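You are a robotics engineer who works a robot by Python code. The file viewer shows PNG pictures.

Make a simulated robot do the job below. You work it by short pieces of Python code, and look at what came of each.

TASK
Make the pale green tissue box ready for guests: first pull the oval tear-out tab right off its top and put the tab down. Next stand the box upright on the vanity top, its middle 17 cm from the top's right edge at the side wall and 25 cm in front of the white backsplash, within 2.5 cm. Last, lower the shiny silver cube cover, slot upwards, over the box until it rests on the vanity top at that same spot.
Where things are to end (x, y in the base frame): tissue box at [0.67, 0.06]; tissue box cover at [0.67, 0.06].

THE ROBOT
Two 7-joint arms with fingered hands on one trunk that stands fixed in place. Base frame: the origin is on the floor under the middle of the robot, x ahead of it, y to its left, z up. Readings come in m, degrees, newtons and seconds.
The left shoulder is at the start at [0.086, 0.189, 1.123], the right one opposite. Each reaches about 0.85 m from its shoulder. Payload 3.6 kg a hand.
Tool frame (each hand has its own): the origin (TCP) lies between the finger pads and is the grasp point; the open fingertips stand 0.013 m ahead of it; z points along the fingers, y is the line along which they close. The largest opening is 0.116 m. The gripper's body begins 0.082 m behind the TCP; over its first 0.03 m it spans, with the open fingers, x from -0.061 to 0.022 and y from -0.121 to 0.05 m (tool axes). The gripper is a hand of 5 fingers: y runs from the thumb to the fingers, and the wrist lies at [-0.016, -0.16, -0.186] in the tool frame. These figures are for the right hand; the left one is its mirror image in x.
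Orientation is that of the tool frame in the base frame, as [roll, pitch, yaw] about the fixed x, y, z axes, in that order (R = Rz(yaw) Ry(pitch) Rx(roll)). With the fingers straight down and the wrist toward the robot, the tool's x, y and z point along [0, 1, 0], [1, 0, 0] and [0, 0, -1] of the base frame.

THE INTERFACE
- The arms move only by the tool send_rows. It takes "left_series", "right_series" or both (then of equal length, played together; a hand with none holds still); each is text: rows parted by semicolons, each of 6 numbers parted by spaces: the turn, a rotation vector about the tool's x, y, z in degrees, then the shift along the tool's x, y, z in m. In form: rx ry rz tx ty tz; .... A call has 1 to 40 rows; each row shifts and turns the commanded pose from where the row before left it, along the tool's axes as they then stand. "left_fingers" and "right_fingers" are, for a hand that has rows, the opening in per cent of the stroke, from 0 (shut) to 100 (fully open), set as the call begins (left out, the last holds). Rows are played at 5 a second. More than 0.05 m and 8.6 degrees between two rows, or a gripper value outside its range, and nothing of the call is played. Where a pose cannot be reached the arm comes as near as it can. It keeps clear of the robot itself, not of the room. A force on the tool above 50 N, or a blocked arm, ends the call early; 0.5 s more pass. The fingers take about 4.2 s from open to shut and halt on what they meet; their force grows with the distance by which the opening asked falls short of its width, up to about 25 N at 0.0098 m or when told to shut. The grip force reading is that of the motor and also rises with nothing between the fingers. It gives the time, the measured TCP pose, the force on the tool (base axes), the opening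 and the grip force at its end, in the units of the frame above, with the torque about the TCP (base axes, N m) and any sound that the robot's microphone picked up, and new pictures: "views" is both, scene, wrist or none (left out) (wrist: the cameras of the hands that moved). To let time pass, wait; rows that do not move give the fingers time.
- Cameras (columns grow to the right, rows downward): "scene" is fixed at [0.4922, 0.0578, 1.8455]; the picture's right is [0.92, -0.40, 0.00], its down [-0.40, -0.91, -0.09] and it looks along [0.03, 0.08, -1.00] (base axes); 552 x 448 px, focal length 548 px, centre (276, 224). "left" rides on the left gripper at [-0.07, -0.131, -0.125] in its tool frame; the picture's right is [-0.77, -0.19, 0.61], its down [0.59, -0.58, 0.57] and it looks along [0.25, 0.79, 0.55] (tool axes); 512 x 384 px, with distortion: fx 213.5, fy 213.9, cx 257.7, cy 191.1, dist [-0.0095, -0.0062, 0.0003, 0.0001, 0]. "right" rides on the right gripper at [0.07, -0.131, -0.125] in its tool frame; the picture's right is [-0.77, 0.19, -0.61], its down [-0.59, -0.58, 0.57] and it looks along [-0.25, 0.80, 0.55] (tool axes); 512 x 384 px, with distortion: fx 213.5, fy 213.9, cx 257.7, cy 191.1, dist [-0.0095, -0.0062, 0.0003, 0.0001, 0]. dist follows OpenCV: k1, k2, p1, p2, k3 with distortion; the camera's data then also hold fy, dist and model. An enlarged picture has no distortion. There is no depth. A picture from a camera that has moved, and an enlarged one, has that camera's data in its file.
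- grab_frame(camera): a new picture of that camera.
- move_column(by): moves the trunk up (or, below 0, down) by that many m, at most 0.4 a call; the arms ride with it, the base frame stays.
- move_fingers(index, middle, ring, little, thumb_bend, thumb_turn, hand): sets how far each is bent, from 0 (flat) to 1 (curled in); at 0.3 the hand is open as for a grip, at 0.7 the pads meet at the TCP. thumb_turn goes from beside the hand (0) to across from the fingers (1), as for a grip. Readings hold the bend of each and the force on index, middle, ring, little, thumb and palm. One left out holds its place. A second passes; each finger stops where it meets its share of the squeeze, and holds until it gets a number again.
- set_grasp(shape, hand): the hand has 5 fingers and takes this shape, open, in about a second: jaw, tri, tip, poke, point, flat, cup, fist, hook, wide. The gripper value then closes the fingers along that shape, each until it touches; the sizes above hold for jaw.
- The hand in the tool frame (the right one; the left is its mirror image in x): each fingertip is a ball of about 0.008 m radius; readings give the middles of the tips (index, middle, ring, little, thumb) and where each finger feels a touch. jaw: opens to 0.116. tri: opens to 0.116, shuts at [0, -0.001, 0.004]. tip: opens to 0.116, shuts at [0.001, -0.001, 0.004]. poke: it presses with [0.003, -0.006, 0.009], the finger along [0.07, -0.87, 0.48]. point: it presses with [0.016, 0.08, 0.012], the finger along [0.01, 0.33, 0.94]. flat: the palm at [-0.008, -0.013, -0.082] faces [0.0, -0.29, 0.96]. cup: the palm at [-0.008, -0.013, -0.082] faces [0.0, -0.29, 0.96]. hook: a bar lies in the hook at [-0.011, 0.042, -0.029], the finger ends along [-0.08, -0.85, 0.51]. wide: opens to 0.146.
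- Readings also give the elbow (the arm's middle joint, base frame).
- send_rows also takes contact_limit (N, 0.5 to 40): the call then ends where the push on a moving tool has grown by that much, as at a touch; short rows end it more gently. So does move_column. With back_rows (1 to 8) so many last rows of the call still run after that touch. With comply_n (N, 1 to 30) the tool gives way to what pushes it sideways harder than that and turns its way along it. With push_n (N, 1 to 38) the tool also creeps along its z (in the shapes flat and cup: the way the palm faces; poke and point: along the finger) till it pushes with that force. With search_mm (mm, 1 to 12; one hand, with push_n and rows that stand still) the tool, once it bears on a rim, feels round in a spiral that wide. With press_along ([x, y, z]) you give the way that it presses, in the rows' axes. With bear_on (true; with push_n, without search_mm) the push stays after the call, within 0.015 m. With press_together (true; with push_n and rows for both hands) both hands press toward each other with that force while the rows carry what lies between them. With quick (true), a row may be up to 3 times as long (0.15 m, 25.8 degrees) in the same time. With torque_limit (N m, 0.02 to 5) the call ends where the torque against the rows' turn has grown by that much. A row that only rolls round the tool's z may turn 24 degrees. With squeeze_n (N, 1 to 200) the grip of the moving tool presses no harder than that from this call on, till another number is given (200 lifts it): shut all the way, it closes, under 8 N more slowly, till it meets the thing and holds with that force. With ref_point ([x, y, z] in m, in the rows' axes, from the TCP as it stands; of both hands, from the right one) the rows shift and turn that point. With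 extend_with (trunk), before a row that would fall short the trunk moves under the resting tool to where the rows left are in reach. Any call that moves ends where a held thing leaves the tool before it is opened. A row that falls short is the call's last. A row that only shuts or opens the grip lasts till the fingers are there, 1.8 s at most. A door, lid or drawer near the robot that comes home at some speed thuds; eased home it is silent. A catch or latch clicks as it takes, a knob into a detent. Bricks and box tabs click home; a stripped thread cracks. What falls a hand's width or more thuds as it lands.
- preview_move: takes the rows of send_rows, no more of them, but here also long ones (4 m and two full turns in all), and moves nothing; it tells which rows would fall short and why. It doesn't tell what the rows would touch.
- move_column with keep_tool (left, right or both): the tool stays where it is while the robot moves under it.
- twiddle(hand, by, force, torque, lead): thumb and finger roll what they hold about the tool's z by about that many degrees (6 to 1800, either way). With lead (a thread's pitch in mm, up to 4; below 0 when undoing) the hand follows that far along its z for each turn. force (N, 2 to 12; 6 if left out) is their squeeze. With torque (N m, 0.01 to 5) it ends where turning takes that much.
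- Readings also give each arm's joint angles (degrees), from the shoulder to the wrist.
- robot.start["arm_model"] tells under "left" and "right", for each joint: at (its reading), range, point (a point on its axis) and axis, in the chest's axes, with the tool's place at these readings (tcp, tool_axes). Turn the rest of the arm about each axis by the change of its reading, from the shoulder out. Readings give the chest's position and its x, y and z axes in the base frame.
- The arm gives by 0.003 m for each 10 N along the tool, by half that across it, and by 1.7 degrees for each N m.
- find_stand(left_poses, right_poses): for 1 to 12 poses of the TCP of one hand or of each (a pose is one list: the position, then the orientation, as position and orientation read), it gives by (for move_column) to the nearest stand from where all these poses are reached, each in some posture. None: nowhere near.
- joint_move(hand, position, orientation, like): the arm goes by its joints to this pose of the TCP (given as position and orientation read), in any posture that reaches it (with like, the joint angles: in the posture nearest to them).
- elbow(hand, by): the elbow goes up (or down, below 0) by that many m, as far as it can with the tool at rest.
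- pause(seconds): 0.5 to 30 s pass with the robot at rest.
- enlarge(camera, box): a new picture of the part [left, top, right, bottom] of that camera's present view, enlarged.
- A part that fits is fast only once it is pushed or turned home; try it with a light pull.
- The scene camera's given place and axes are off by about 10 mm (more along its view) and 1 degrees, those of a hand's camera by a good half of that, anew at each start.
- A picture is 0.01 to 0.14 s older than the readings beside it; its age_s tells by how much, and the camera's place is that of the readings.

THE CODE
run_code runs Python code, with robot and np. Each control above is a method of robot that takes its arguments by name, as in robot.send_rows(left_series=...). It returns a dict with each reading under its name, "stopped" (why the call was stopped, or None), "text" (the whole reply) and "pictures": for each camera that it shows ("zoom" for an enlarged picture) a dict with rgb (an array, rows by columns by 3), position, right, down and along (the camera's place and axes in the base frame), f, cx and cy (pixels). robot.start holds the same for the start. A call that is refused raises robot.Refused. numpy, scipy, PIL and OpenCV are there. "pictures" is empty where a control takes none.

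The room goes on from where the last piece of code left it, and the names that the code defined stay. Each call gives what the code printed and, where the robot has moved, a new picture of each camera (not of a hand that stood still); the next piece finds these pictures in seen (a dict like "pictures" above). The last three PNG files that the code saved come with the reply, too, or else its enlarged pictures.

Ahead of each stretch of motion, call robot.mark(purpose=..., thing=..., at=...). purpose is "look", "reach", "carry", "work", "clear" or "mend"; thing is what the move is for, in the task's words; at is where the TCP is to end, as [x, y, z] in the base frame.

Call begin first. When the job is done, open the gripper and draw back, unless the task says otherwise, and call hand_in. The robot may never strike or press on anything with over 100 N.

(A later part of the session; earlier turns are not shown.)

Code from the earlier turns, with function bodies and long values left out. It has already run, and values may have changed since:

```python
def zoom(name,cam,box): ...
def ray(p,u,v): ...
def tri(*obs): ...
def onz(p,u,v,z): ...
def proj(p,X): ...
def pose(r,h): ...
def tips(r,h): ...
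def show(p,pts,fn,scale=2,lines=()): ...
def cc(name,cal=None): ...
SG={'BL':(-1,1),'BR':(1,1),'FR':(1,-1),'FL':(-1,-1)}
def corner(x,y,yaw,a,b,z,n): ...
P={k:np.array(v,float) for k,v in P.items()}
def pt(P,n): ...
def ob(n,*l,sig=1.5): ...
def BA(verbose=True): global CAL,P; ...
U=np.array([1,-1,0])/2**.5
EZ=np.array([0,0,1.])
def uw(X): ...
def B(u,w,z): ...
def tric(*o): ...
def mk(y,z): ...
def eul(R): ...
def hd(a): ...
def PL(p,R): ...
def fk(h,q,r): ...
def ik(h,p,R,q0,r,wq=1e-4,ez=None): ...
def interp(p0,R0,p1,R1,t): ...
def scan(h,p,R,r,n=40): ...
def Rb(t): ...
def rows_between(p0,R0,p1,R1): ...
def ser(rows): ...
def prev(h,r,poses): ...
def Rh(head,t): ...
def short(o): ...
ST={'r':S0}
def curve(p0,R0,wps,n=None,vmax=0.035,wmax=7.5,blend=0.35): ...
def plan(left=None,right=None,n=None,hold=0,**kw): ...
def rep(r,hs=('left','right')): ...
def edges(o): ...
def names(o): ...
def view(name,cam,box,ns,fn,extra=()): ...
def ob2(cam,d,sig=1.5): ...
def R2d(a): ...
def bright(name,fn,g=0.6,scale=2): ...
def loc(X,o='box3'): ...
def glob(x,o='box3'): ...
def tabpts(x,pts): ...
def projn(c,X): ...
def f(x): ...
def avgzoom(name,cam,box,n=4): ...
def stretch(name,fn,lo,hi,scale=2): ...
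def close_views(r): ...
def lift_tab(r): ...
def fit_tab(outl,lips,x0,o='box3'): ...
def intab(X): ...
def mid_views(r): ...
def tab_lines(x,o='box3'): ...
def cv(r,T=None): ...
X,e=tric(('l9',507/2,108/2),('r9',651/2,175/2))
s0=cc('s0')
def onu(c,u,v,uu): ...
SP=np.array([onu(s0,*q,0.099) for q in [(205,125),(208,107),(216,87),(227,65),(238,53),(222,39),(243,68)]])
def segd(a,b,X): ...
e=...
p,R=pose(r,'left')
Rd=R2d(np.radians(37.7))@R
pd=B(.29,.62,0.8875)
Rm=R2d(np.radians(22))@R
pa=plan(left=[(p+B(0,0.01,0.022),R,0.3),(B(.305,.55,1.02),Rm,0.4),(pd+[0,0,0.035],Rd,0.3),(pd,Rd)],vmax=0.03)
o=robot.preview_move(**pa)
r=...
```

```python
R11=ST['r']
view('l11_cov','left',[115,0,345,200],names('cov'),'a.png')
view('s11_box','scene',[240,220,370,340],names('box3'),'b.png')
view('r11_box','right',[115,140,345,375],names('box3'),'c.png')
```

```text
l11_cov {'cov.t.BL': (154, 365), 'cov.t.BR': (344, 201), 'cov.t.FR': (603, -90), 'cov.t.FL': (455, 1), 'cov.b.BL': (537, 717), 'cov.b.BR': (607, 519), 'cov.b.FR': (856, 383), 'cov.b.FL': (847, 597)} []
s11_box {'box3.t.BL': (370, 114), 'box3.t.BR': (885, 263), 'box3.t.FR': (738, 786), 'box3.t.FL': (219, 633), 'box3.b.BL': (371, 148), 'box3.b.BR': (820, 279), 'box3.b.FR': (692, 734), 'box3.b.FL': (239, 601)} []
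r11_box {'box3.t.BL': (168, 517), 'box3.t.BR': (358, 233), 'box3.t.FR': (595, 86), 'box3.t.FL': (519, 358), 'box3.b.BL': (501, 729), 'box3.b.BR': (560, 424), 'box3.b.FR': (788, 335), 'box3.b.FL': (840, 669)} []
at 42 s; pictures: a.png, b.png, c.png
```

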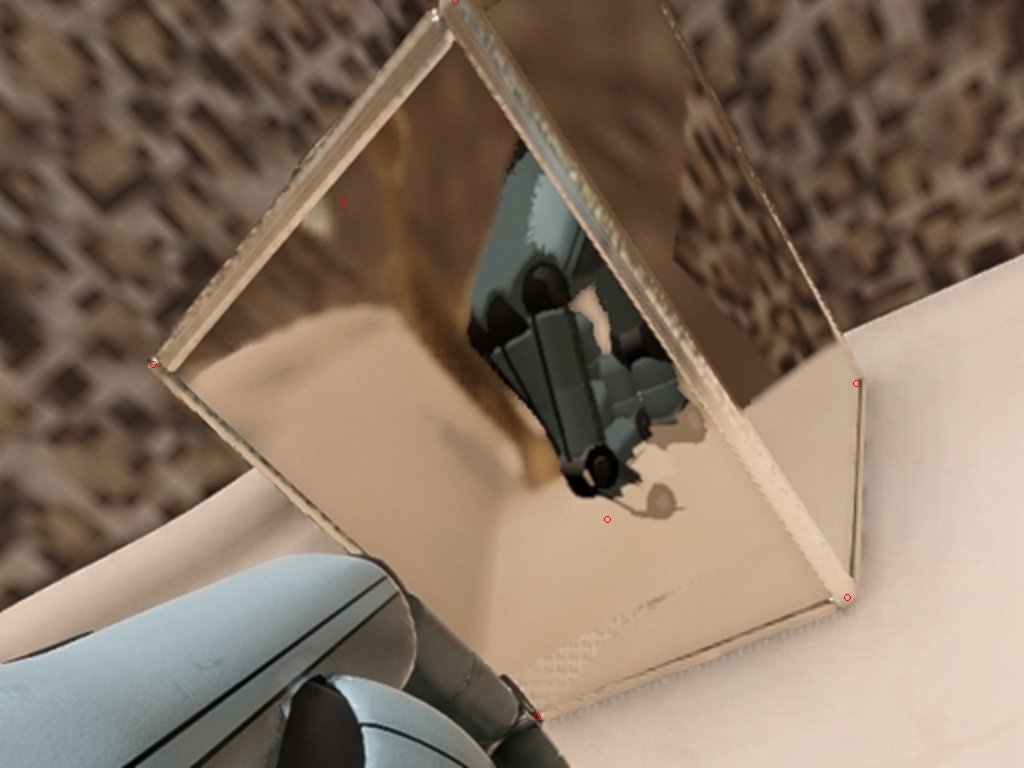

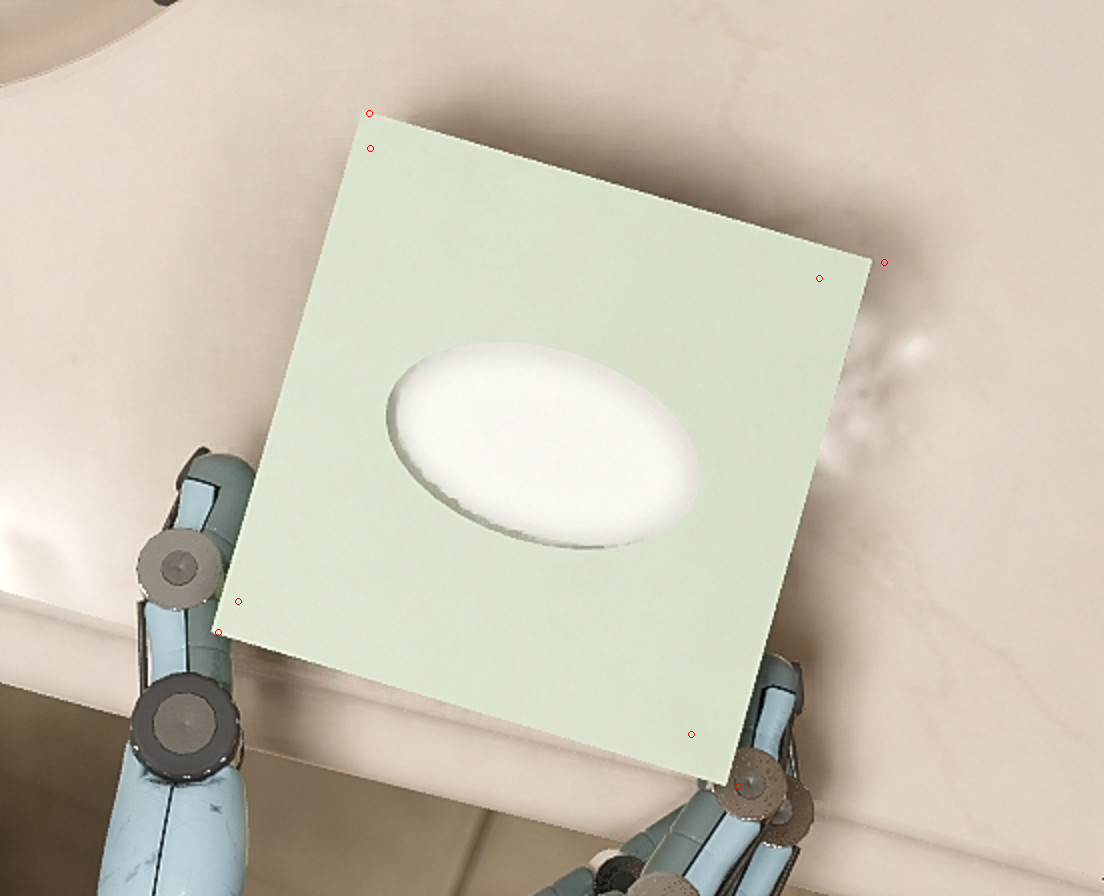

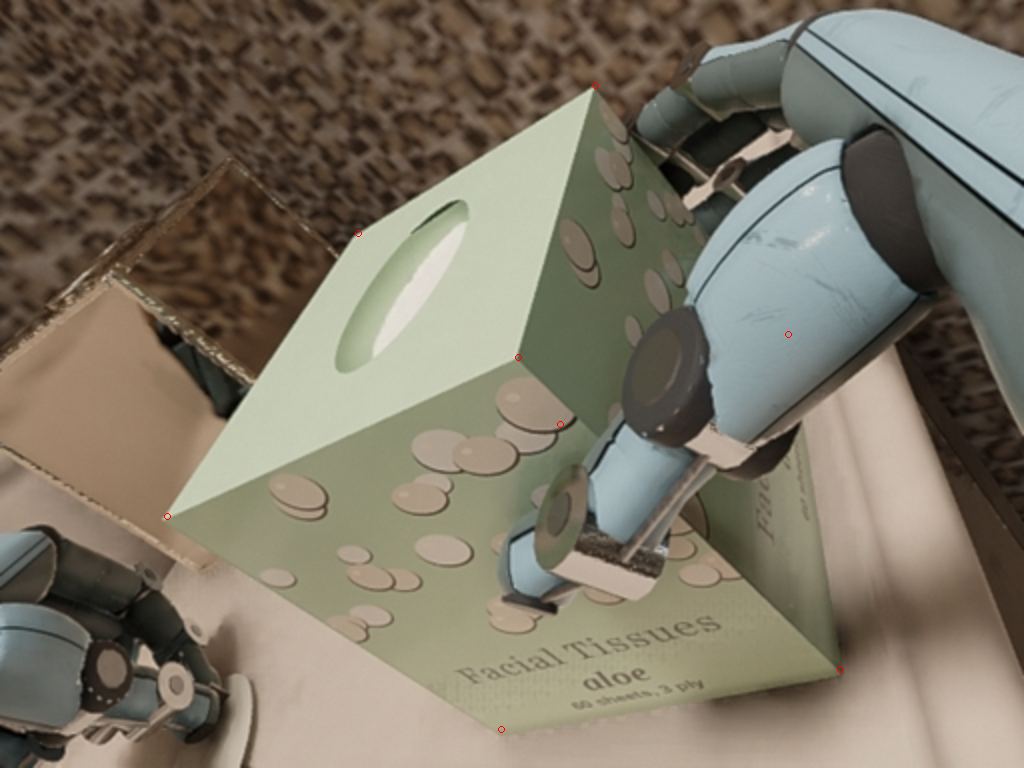

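```python
ob2('l11_cov',{'cov.t.BL':(157,364),'cov.b.FL':(845,598),'cov.b.FR':(859,381)},sig=2)
BA(False);print(P['cov'],P['cs'],P['zt'],P['box3'])
r=rep(robot.send_rows(left_series=ser([[0,0,0,0,0,0.0015]])),['left'])
p,R=pose(r,'left')
pu=B(.30,.625,1.075)
robot.mark(purpose='clear',thing='oval tear-out tab',at=[float(v) for v in pu])
r=rep(robot.send_rows(left_series=ser([[0]*6]),left_fingers=12),['left'])
if r['left_grip_width']>0.005:
    r=rep(robot.send_rows(**plan(left=[(p+[0,0,0.05],R),(pu,mk(hd(-10),-EZ))]),left_fingers=70),['left'])
view('s12','scene',[270,100,400,210],[],'a.png')
```

```text
[ 0.7963  0.1675 -0.4728] [0.1283 0.1285 0.1626] [0.8712] [ 0.5213  0.0374 -0.6931]
t 42.5 stopped: None
left [0.644  0.2354 0.8865] uw [0.2889 0.6218 0.8865] [178.7, 0.1, 90.0] F [-1.0, -0.9, 0.8] T [-0.01, -0.02, 0.01] w 0.0003 gf 5.6 ff [4.5, 0.0, 0.1, 0.1, 4.8, 0.1] q [45.2, 57.9, -26.9, 106.3, 36.4, -69.4, 44.3] elb [0.2604, 0.4217, 0.9995]
  * left_touch [[-0.0027, -0.0025, 0.0041], None, None, None, [-0.0029, -0.0029, 0.0039]]
  * right_touch [[0.0089, 0.0545, 0.0044], [-0.0099, 0.0542, 0.0059], [-0.0282, 0.0562, 0.0009], None, [0.0029, -0.0534, -0.0229]]
  * left joints allow a turn about the tool's z of [80.0, -100.0]
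chest [0.046, -0.0001, 1.1154]
t 43.8 stopped: None
left [0.644  0.2353 0.8865] uw [0.289  0.6218 0.8865] [178.7, 0.1, 90.0] F [0.2, -0.2, 0.3] T [0.01, 0.03, -0.02] w 0.0136 gf 0.0 ff [0.0, 0.0, 0.0, 0.0, 0.0, 0.0] q [45.2, 57.9, -26.9, 106.3, 36.4, -69.4, 44.4] elb [0.2604, 0.4217, 0.9995]
  * left_mean force [-0.11, 0.03, 0.01]
  * right_mean force [-0.47, 0.17, 1.42]
  * right_touch [[0.0094, 0.0558, 0.0048], [-0.0104, 0.0551, 0.006], [-0.0284, 0.0554, 0.001], None, [0.0031, -0.0529, -0.0232]]
  * left joints allow a turn about the tool's z of [80.0, -100.0]
chest [0.046, -0.0001, 1.1155]
t 45.9 stopped: None
left [0.6538 0.228  1.0771] uw [0.3011 0.6235 1.0771] [-180.0, 0.0, 80.1] F [0.5, 0.4, 0.4] T [0.05, 0.03, 0.02] w 0.0825 gf 0.2 ff [0.0, 0.0, 0.0, 0.0, 0.0, 0.1] q [68.7, 62.8, -21.5, 96.3, 61.5, -82.7, 26.4] elb [0.3053, 0.4154, 1.0998]
  * right_touch [[0.009, 0.0555, 0.0046], [-0.0099, 0.0548, 0.0056], [-0.0273, 0.0558, 0.0008], None, [0.0034, -0.0531, -0.0228]]
  * left joints allow a turn about the tool's z of [60.0, -100.0]
chest [0.046, -0.0002, 1.1154]
s12 {} []
at 46 s; pictures: scene, left, a.png
```

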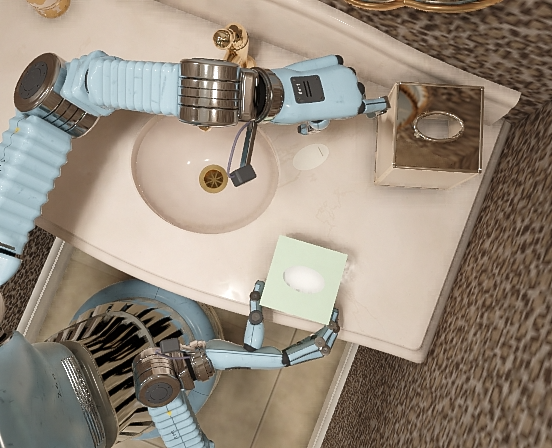

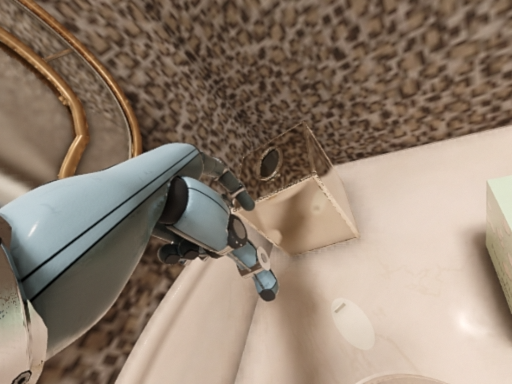

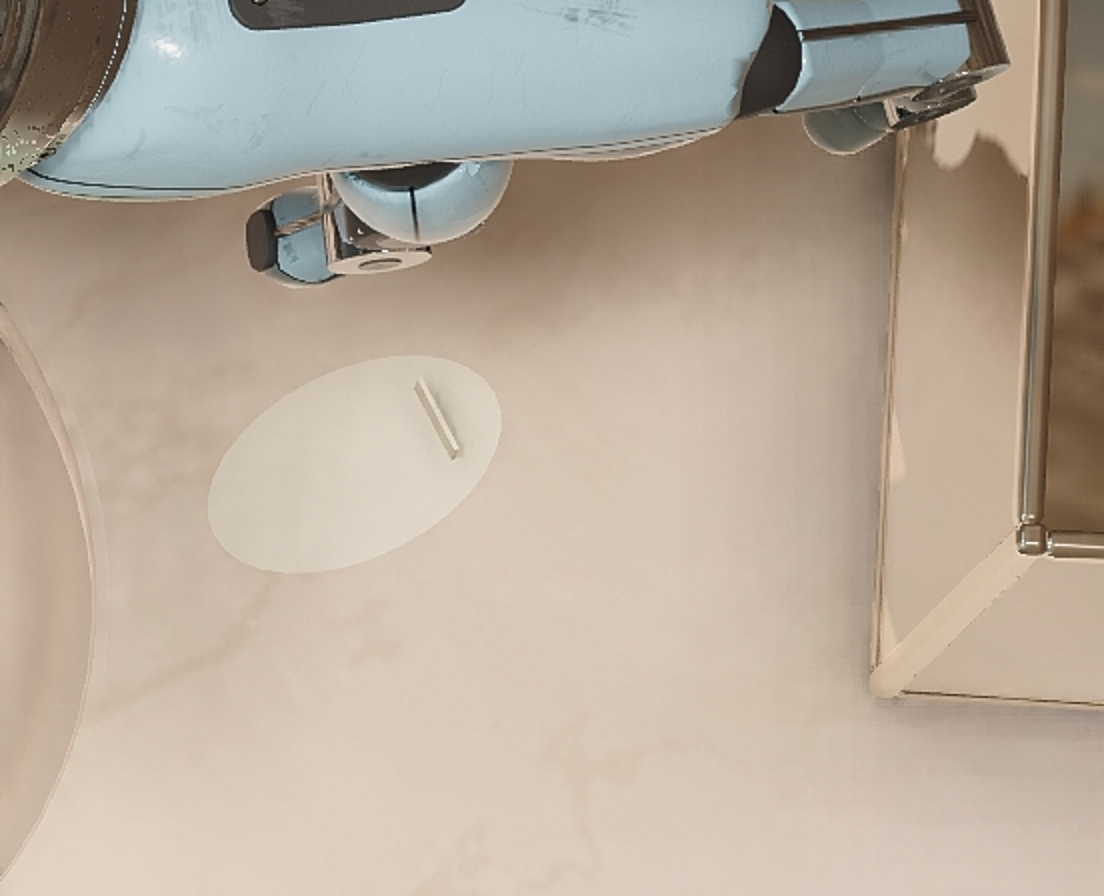

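```python
r=ST['r'];p,R=pose(r,'right')
c0=np.array([0.5207,0.038,0]);c1=np.array([0.67,0.06,0]);T=R2d(np.radians(-45)-P['box3'][2])
pd=c1+T@(p-c0);Rd=T@R;PDB,RDB=pd,Rd
robot.mark(purpose='carry',thing='tissue box',at=[float(v) for v in pd])
pa=plan(right=[(p+[0,0,0.028],R,0.3),(pd+[0,0,0.028],Rd,0.3),(pd+[0,0,0.007],Rd)],vmax=0.022)
o=robot.preview_move(**pa);print(short(o),len(pa['right_series'].split(';')))
if 'every row is in reach' in o:
    r=rep(robot.send_rows(**pa),['right'])
P4=np.array([0.67,0.06,np.radians(-45)])
cs4=[corner(*P4,.111,.1115,z,n) for z in (0.9958+.007,0.8712+.007) for n in SG]
view('r13','right',[115,140,345,375],[],'a.png',cs4)
view('l13','left',[320,110,470,260],[],'b.png',cs4)
view('s13','scene',[320,160,450,280],[],'c.png',cs4[:4])
```

```text
every row is in reach 11
t 49.0 stopped: None
right [0.6393 0.0328 0.9642] uw [0.4289 0.4752 0.9642] [178.7, -75.0, 41.0] F [-0.3, -0.4, -1.8] T [-0.04, 0.01, 0.0] w 0.1152 gf 15.9 ff [8.6, 2.5, 3.6, 0.1, 14.8, 0.0] q [45.6, 11.1, -43.0, 105.8, -37.4, -83.9, 137.9] elb [0.2825, -0.1984, 0.879]
  * right_touch [[0.0093, 0.0559, 0.0042], [-0.0097, 0.0568, 0.0064], [-0.0284, 0.0575, 0.0004], None, [0.0016, -0.0523, -0.0235]]
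  * right joints allow a turn about the tool's z of [80.0, -250.0]
chest [0.0463, -0.0002, 1.1156]
r13 {} [(161, 526), (354, 237), (592, 89), (515, 367), (499, 736), (558, 427), (787, 338), (840, 677)]
l13 {} [(251, 480), (285, 149), (828, -12), (962, 406), (410, 714), (412, 408), (860, 348), (963, 732)]
s13 {} [(417, 159), (920, 353), (733, 857), (225, 659)]
at 49 s; pictures: scene, right, a.png, b.png, c.png
```

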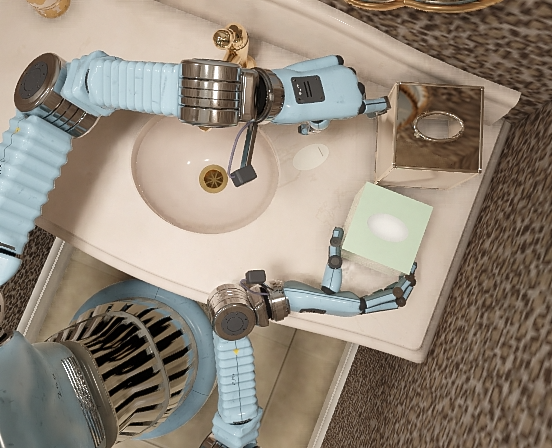

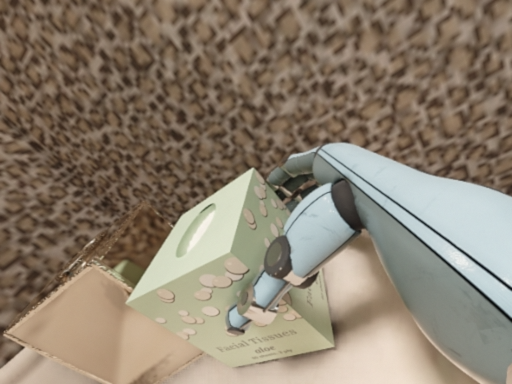

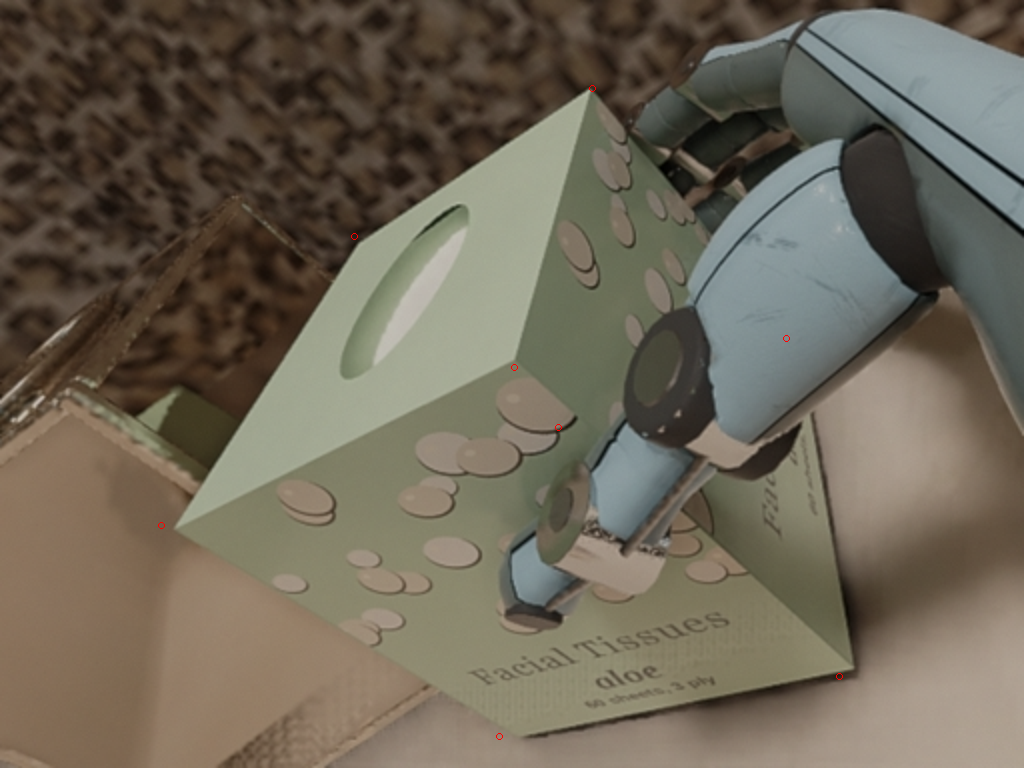

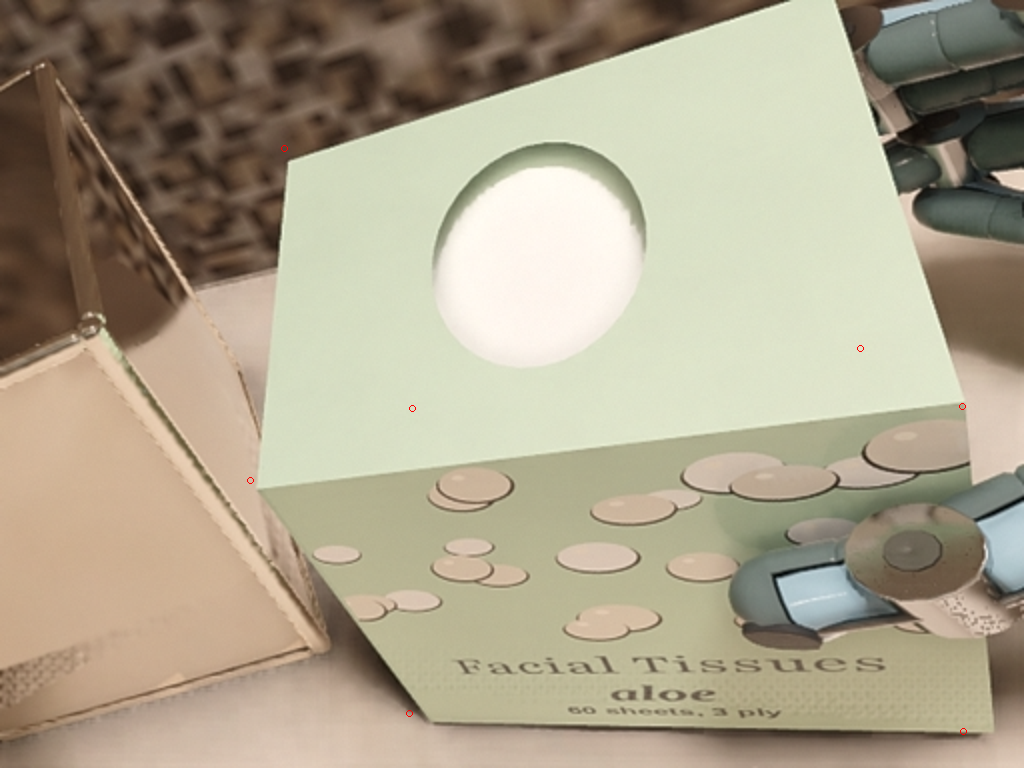

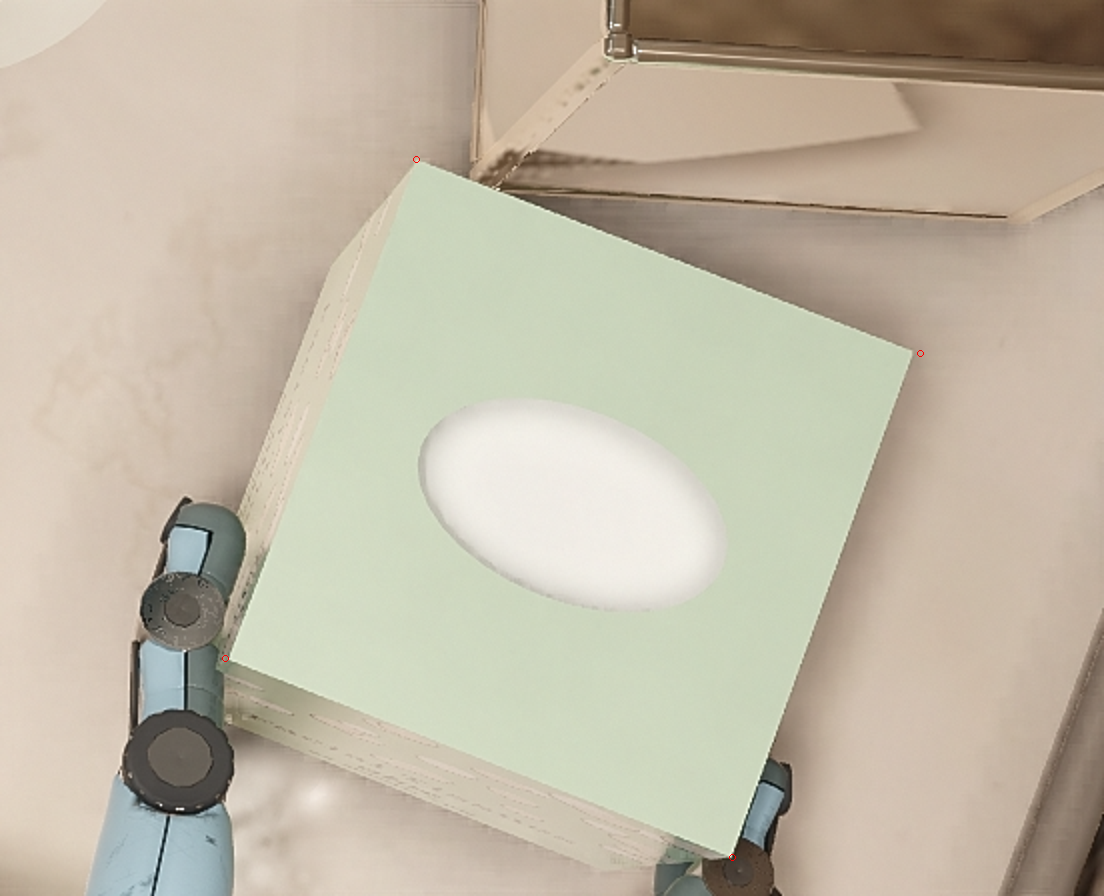

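```python
r=ST['r'];p,R=pose(r,'right')
d=R.T@(PDB+B(0,0.002,-0.002)-p)
r=rep(robot.send_rows(right_series=ser([np.r_[0,0,0,d/5]]*5),contact_limit=4),['right'])
p,R=pose(r,'right');pb=p+B(0.005,-0.095,0.01)
if r['right_wrist_force'][2]>-0.8:
    robot.mark(purpose='clear',thing='tissue box',at=[float(v) for v in pb])
    r=rep(robot.send_rows(right_series=ser([[0]*6]),right_fingers=100),['right'])
    r=rep(robot.send_rows(**plan(right=[(p+B(-0.005,-0.035,0.002),R),(pb,R)],vmax=0.025)),['right'])
cs4=[corner(*P4,.111,.1115,z,n) for z in (0.9958,0.8712) for n in SG]
view('r14','right',[60,170,280,350],[],'a.png',cs4)
view('l14','left',[320,100,480,270],[],'b.png',cs4)
view('s14','scene',[320,165,450,285],[],'c.png',cs4)
```

```text
t 50.8 stopped: stopped in row 5 (right hand): the force on the tool changed by as much as was asked; the commanded pose now lies on the row's line, as far along as the tool got
right [0.6426 0.0358 0.9548] uw [0.4291 0.4797 0.9548] [178.3, -75.1, 41.4] F [-0.5, -0.6, 1.4] T [-0.02, -0.07, -0.01] w 0.1153 gf 16.6 ff [8.6, 2.7, 3.7, 0.1, 15.3, 0.1] q [45.1, 10.7, -43.4, 104.4, -38.4, -82.7, 139.1] elb [0.2812, -0.1985, 0.873]
  * right_touch [[0.0088, 0.0554, 0.0038], [-0.0102, 0.0559, 0.0046], [-0.028, 0.0572, 0.001], None, [0.0031, -0.0519, -0.0229]]
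  * right joints allow a turn about the tool's z of [80.0, -250.0]
  * stopped in row 5 (right hand) the force on the tool changed by as much as was asked; the commanded pose now lies on the row's line, as far along as the tool got
chest [0.046, -0.0002, 1.1156]
t 52.5 stopped: None
right [0.643  0.0361 0.9544] uw [0.4291 0.4802 0.9544] [178.6, -75.1, 41.0] F [0.3, -0.3, 0.3] T [0.0, -0.02, -0.01] w 0.1457 gf 0.1 ff [0.0, 0.0, 0.1, 0.0, 0.1, 0.1] q [45.1, 10.7, -43.4, 104.3, -38.3, -82.7, 139.1] elb [0.2812, -0.1985, 0.873]
  * left_mean force [0.15, 0.09, -0.07]
  * right_mean force [-0.32, -0.3, 0.45]
  * right joints allow a turn about the tool's z of [80.0, -250.0]
chest [0.0462, -0.0001, 1.1156]
t 54.2 stopped: None
right [ 0.5776 -0.0354  0.9656] uw [0.4335 0.3834 0.9656] [178.7, -75.0, 41.0] F [0.7, 1.0, 0.2] T [0.0, -0.01, 0.04] w 0.1457 gf 0.1 ff [0.0, 0.0, 0.0, 0.0, 0.0, 0.0] q [34.5, 20.2, -41.7, 125.9, -37.1, -87.5, 133.0] elb [0.2343, -0.2625, 0.8519]
  * right joints allow a turn about the tool's z of [50.0, -230.0]
chest [0.0461, -0.0002, 1.1159]
r14 {} [(120, 702), (400, 328), (633, 190), (414, 584), (530, 905), (659, 528), (893, 441), (843, 858)]
l14 {} [(268, 483), (295, 193), (767, 58), (883, 426), (403, 683), (405, 416), (795, 366), (884, 701)]
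s14 {} [(412, 127), (911, 320), (725, 820), (221, 623), (331, 212), (767, 381), (603, 817), (165, 645)]
at 54 s; pictures: scene, right, a.png, b.png, c.png
```

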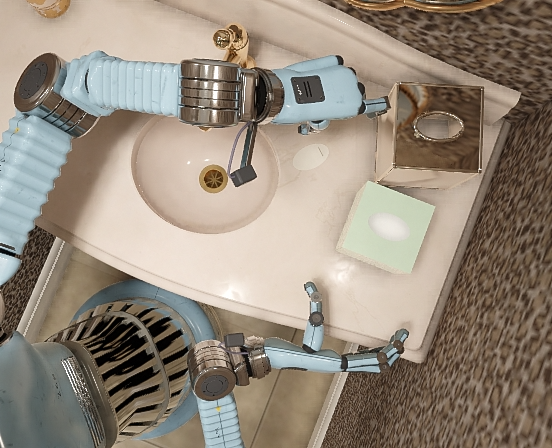

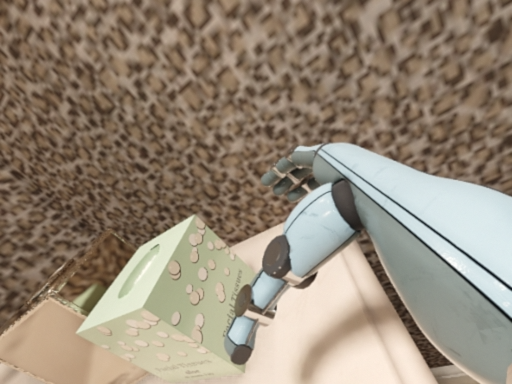

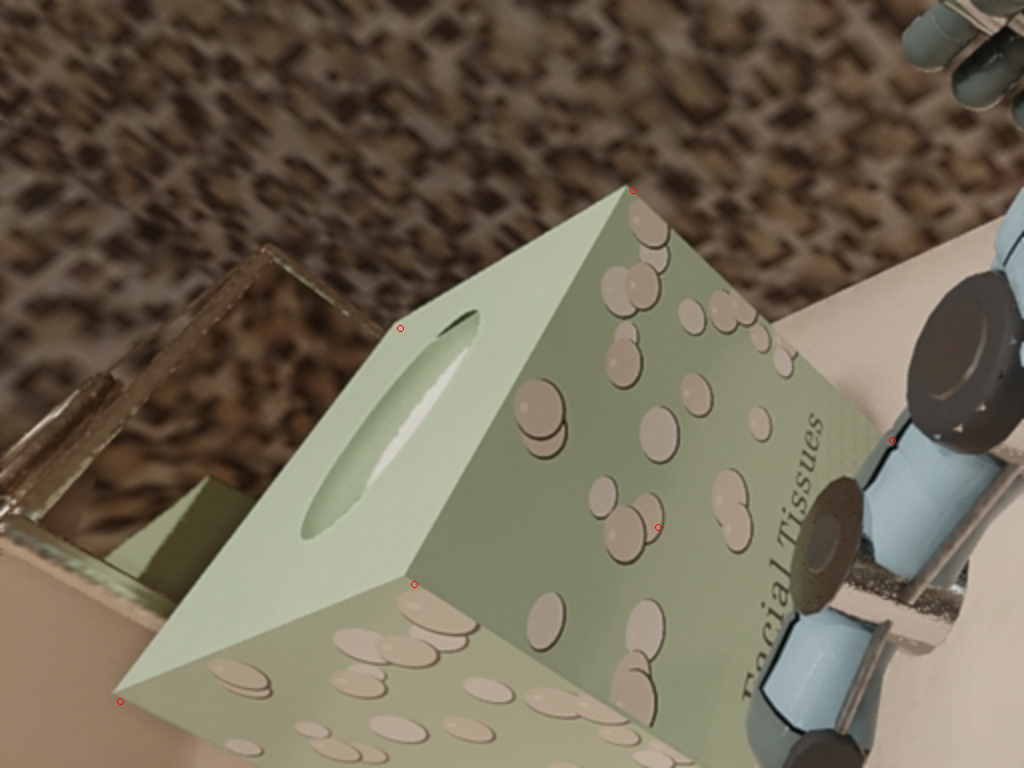

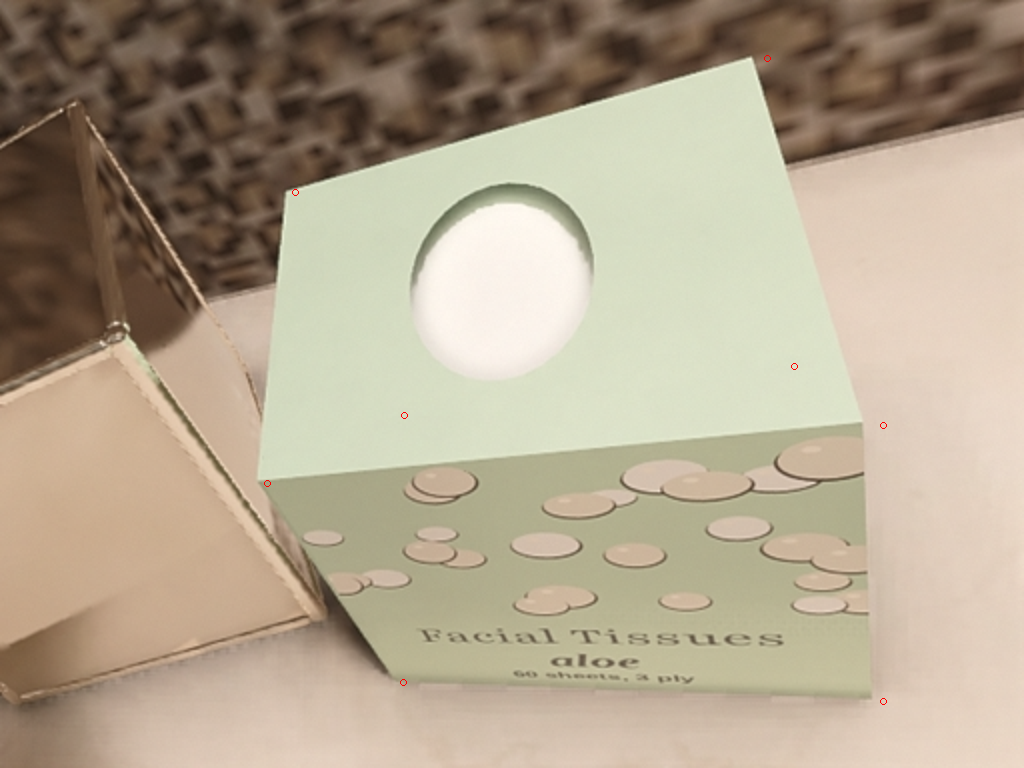

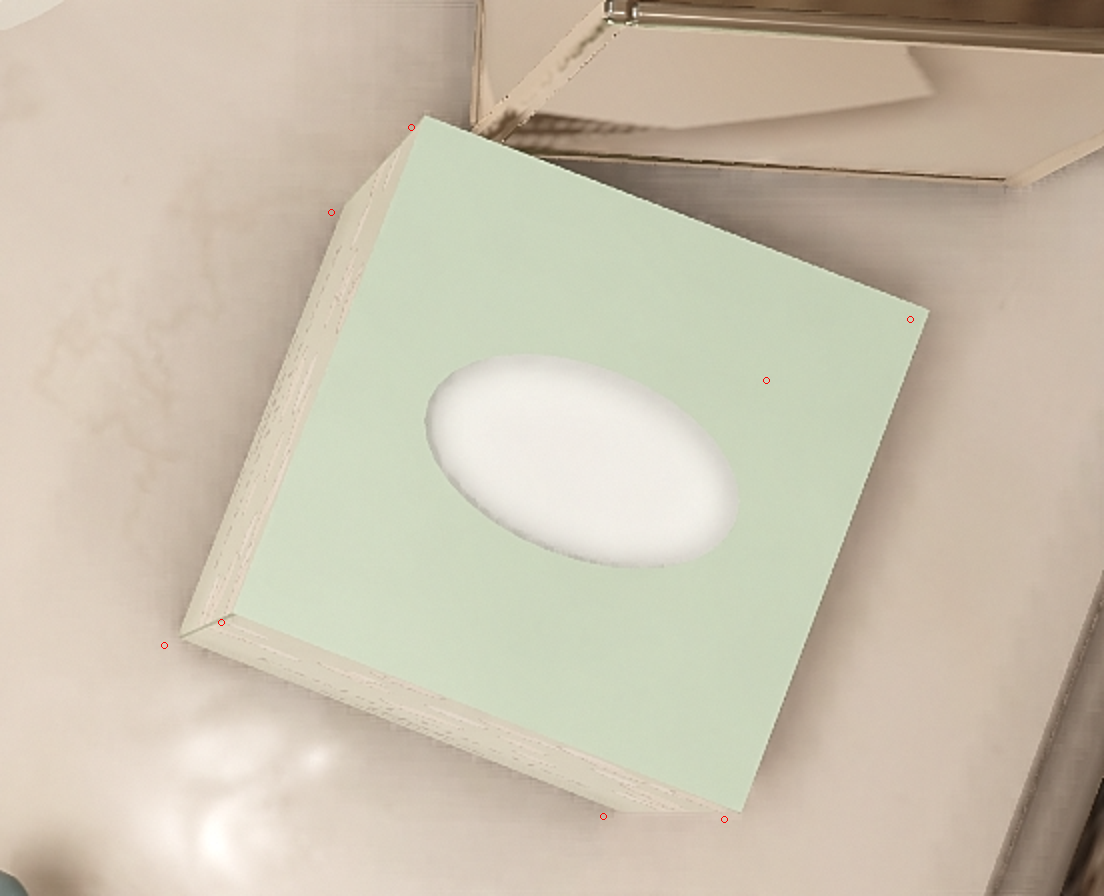

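```python
P['box4']=P4.copy()
ob2('r14',{'box4.t.BL':(114,692),'box4.t.BR':(396,322),'box4.t.FR':(626,185),'box4.t.FL':(405,574)})
ob2('l14',{'box4.t.BL':(257,480),'box4.t.BR':(287,190),'box4.t.FR':(752,57),'box4.t.FL':(863,422),'box4.b.BL':(393,680),'box4.b.FL':(871,698)})
ob2('l14',{'cov.t.FL':(117,334),'cov.t.FR':(75,105),'cov.b.FL':(320,617),'cov.b.BL':(16,698)},sig=2)
ob2('s14',{'box4.t.BL':(424,116),'box4.t.BR':(929,311),'box4.t.FR':(741,812),'box4.t.FL':(233,614),'box4.b.FL':(180,636),'box4.b.FR':(621,811),'box4.b.BL':(343,205)})
BA(False);print(P['box4'],np.degrees(P['box4'][2]),P['bs'],P['zt'],P['cov'],np.degrees(P['cov'][2]),P['cs'],P['s'],P['l'],P['r'])
ztop=P['zt'][0]+P['bs'][2]
robot.mark(purpose='reach',thing='tissue box cover',at=[0.786,0.168,1.02])
r=rep(robot.move_fingers(hand='left',index=.16,middle=.16,ring=.16,little=.12,thumb_bend=.3,thumb_turn=1.0),['left'])
print(r['left_bend'],r['left_fingertips'])
Rc=mk(hd(-27.1),-EZ);Re=mk(hd(-45),-EZ);pc=np.r_[P['cov'][:2],1.02]-Rc@[0.004,0.01,0];pe=np.r_[P['box4'][:2],1.02]-Re@[0.004,0.01,0]
for dx in (0,0.01,0.02,0.03):
    print(dx,short(prev('left',r,[(pc+[0,0,.05],Rc),(pc,Rc),(pc+[0,0,.03],Rc),(pc+B(-dx,0,.145),Rc),(pe+[0,0,.145],Re),(pe,Re)])))
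```

```text
[ 0.6724  0.0604 -0.7841] -44.92592038986534 [0.1111 0.1113 0.1247] [0.872] [ 0.7946  0.1673 -0.4726] -27.076644175591188 [0.1278 0.1281 0.1626] [-0.0009 -0.0135  0.0011  0.0011 -0.0052  0.0022] [ 0.005   0.0074 -0.0151  0.0012 -0.0044 -0.0075] [ 0.002   0.0076  0.007  -0.0001 -0.0051  0.0043]
t 55.4 stopped: None
left [0.6541 0.2275 1.0752] uw [0.3017 0.6234 1.0752] [-180.0, 0.1, 80.1] F [1.0, -0.7, -0.5] T [0.01, 0.01, 0.01] w 0.1048 gf 0.1 ff [0.0, 0.0, 0.0, 0.0, 0.0, 0.0] q [68.5, 62.8, -21.5, 96.4, 61.4, -82.6, 26.5] elb [0.3019, 0.4112, 1.0996]
  * left_mean force [-0.15, 0.12, -0.28]
  * right_mean force [0.08, -0.24, 0.01]
chest [0.0461, -0.0002, 1.1159]
[0.33, 0.88, 0.91, 0.93, 0.37, 0.97] [[-0.0064, 0.0622, 0.0014], [0.0103, -0.0176, -0.034], [0.029, -0.0242, -0.0447], [0.0406, -0.0282, -0.0531], [-0.0013, -0.0577, 0.0049]]
0 every row is in reach
0.01 every row is in reach
0.02 every row is in reach
0.03 every row is in reach
at 55 s; pictures: scene, left
```

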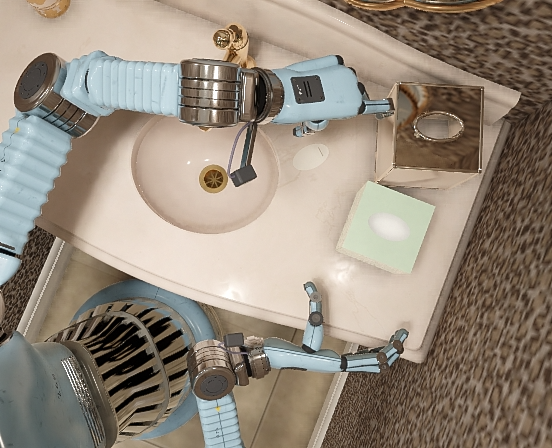

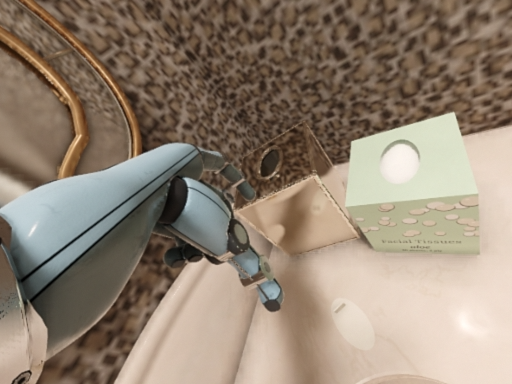

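```python
r=rep(robot.set_grasp(shape='wide',hand='left'),['left']);print(r['left_bend'],r['left_fingertips'])
r=rep(robot.move_fingers(hand='left',index=.16,middle=.16,ring=.16,little=.12,thumb_bend=.3),['left'])
print(r['left_bend'],r['left_fingertips'])
Rc=mk(hd(-27.1),-EZ);pc=np.r_[P['cov'][:2],1.02]-Rc@[0.004,0.013,0]
r=rep(robot.send_rows(**plan(left=[(pc+[0,0,0.05],Rc)])),['left']);R15=r
print(r['left_bend'],r['left_fingertips'])
view('l15','left',[170,130,370,370],names('cov'),'a.png',tips(r,'left'))
view('r15','right',[0,160,200,384],names('cov'),'b.png',tips(r,'left'))
view('s15','scene',[350,50,540,200],names('cov'),'c.png',tips(r,'left'))
```

```text
t 56.3 stopped: None
left [0.6542 0.2274 1.0752] uw [0.3018 0.6234 1.0752] [-180.0, 0.1, 80.1] F [0.3, -0.4, 1.1] T [-0.02, 0.01, -0.01] w 0.1353 gf 0.2 ff [0.1, 0.0, 0.1, 0.0, 0.0, 0.1] q [68.5, 62.8, -21.5, 96.4, 61.4, -82.6, 26.4] elb [0.3019, 0.4112, 1.0996]
chest [0.0461, -0.0002, 1.1159]
[0.22, 0.27, 0.29, 0.26, 0.37, 0.97] [[-0.0082, 0.0806, -0.0056], [0.0099, 0.0733, -0.0009], [0.0272, 0.0685, -0.004], [0.0444, 0.0709, -0.0243], [0.0002, -0.0767, -0.0014]]
t 57.7 stopped: None
left [0.6541 0.2274 1.0752] uw [0.3017 0.6233 1.0752] [-180.0, 0.1, 80.1] F [-0.9, 0.7, -0.5] T [-0.03, 0.01, 0.01] w 0.1464 gf 0.1 ff [0.0, 0.0, 0.0, 0.1, 0.2, 0.1] q [68.5, 62.8, -21.5, 96.4, 61.4, -82.6, 26.5] elb [0.3019, 0.4112, 1.0996]
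  * left_mean force [0.04, 0.0, -0.17]
  * right_mean force [0.16, 0.08, -0.23]
chest [0.0461, -0.0002, 1.1159]
[0.2, 0.25, 0.23, 0.15, 0.37, 0.97] [[-0.0106, 0.0852, -0.006], [0.0097, 0.0774, -0.0005], [0.0305, 0.0796, -0.006], [0.0519, 0.0786, -0.032], [-0.0005, -0.0758, -0.0003]]
t 59.4 stopped: None
left [0.7805 0.1709 1.0699] uw [0.4311 0.6727 1.0699] [-179.8, 0.0, 62.9] F [-0.1, 0.2, 0.3] T [-0.02, -0.03, 0.02] w 0.1482 gf 0.1 ff [0.0, 0.1, 0.1, 0.0, 0.1, 0.0] q [89.1, 41.4, -27.6, 45.2, 67.0, -70.9, -13.8] elb [0.3813, 0.2885, 1.1413]
  * left joints allow a turn about the tool's z of [10.0, -70.0]
chest [0.0461, -0.0002, 1.1159]
[0.18, 0.22, 0.19, 0.1, 0.37, 0.97] [[-0.0098, 0.0885, -0.0082], [0.0099, 0.084, -0.0002], [0.0311, 0.0871, -0.0087], [0.0527, 0.0808, -0.036], [-0.001, -0.0758, 0.001]]
l15 {'cov.t.BL': (378, 645), 'cov.t.BR': (356, 322), 'cov.t.FR': (597, 147), 'cov.t.FL': (772, 423), 'cov.b.BL': (638, 723), 'cov.b.BR': (553, 455), 'cov.b.FR': (750, 337), 'cov.b.FL': (923, 590)} [(424, 143), (400, 191), (346, 205), (253, 207), (522, 611)]
r15 {'cov.t.BL': (-40, 648), 'cov.t.BR': (237, 374), 'cov.t.FR': (418, 230), 'cov.t.FL': (220, 444), 'cov.b.BL': (378, 806), 'cov.b.BR': (495, 528), 'cov.b.FR': (657, 412), 'cov.b.FL': (602, 655)} [(278, 221), (258, 260), (217, 270), (120, 267), (-123, 573)]
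s15 {'cov.t.BL': (278, 206), 'cov.t.BR': (772, 235), 'cov.t.FR': (756, 721), 'cov.t.FL': (256, 691), 'cov.b.BL': (170, 385), 'cov.b.BR': (582, 409), 'cov.b.FR': (567, 817), 'cov.b.FL': (150, 792)} [(869, 486), (840, 414), (869, 321), (891, 195), (189, 420)]
at 59 s; pictures: scene, left, a.png, b.png, c.png
```

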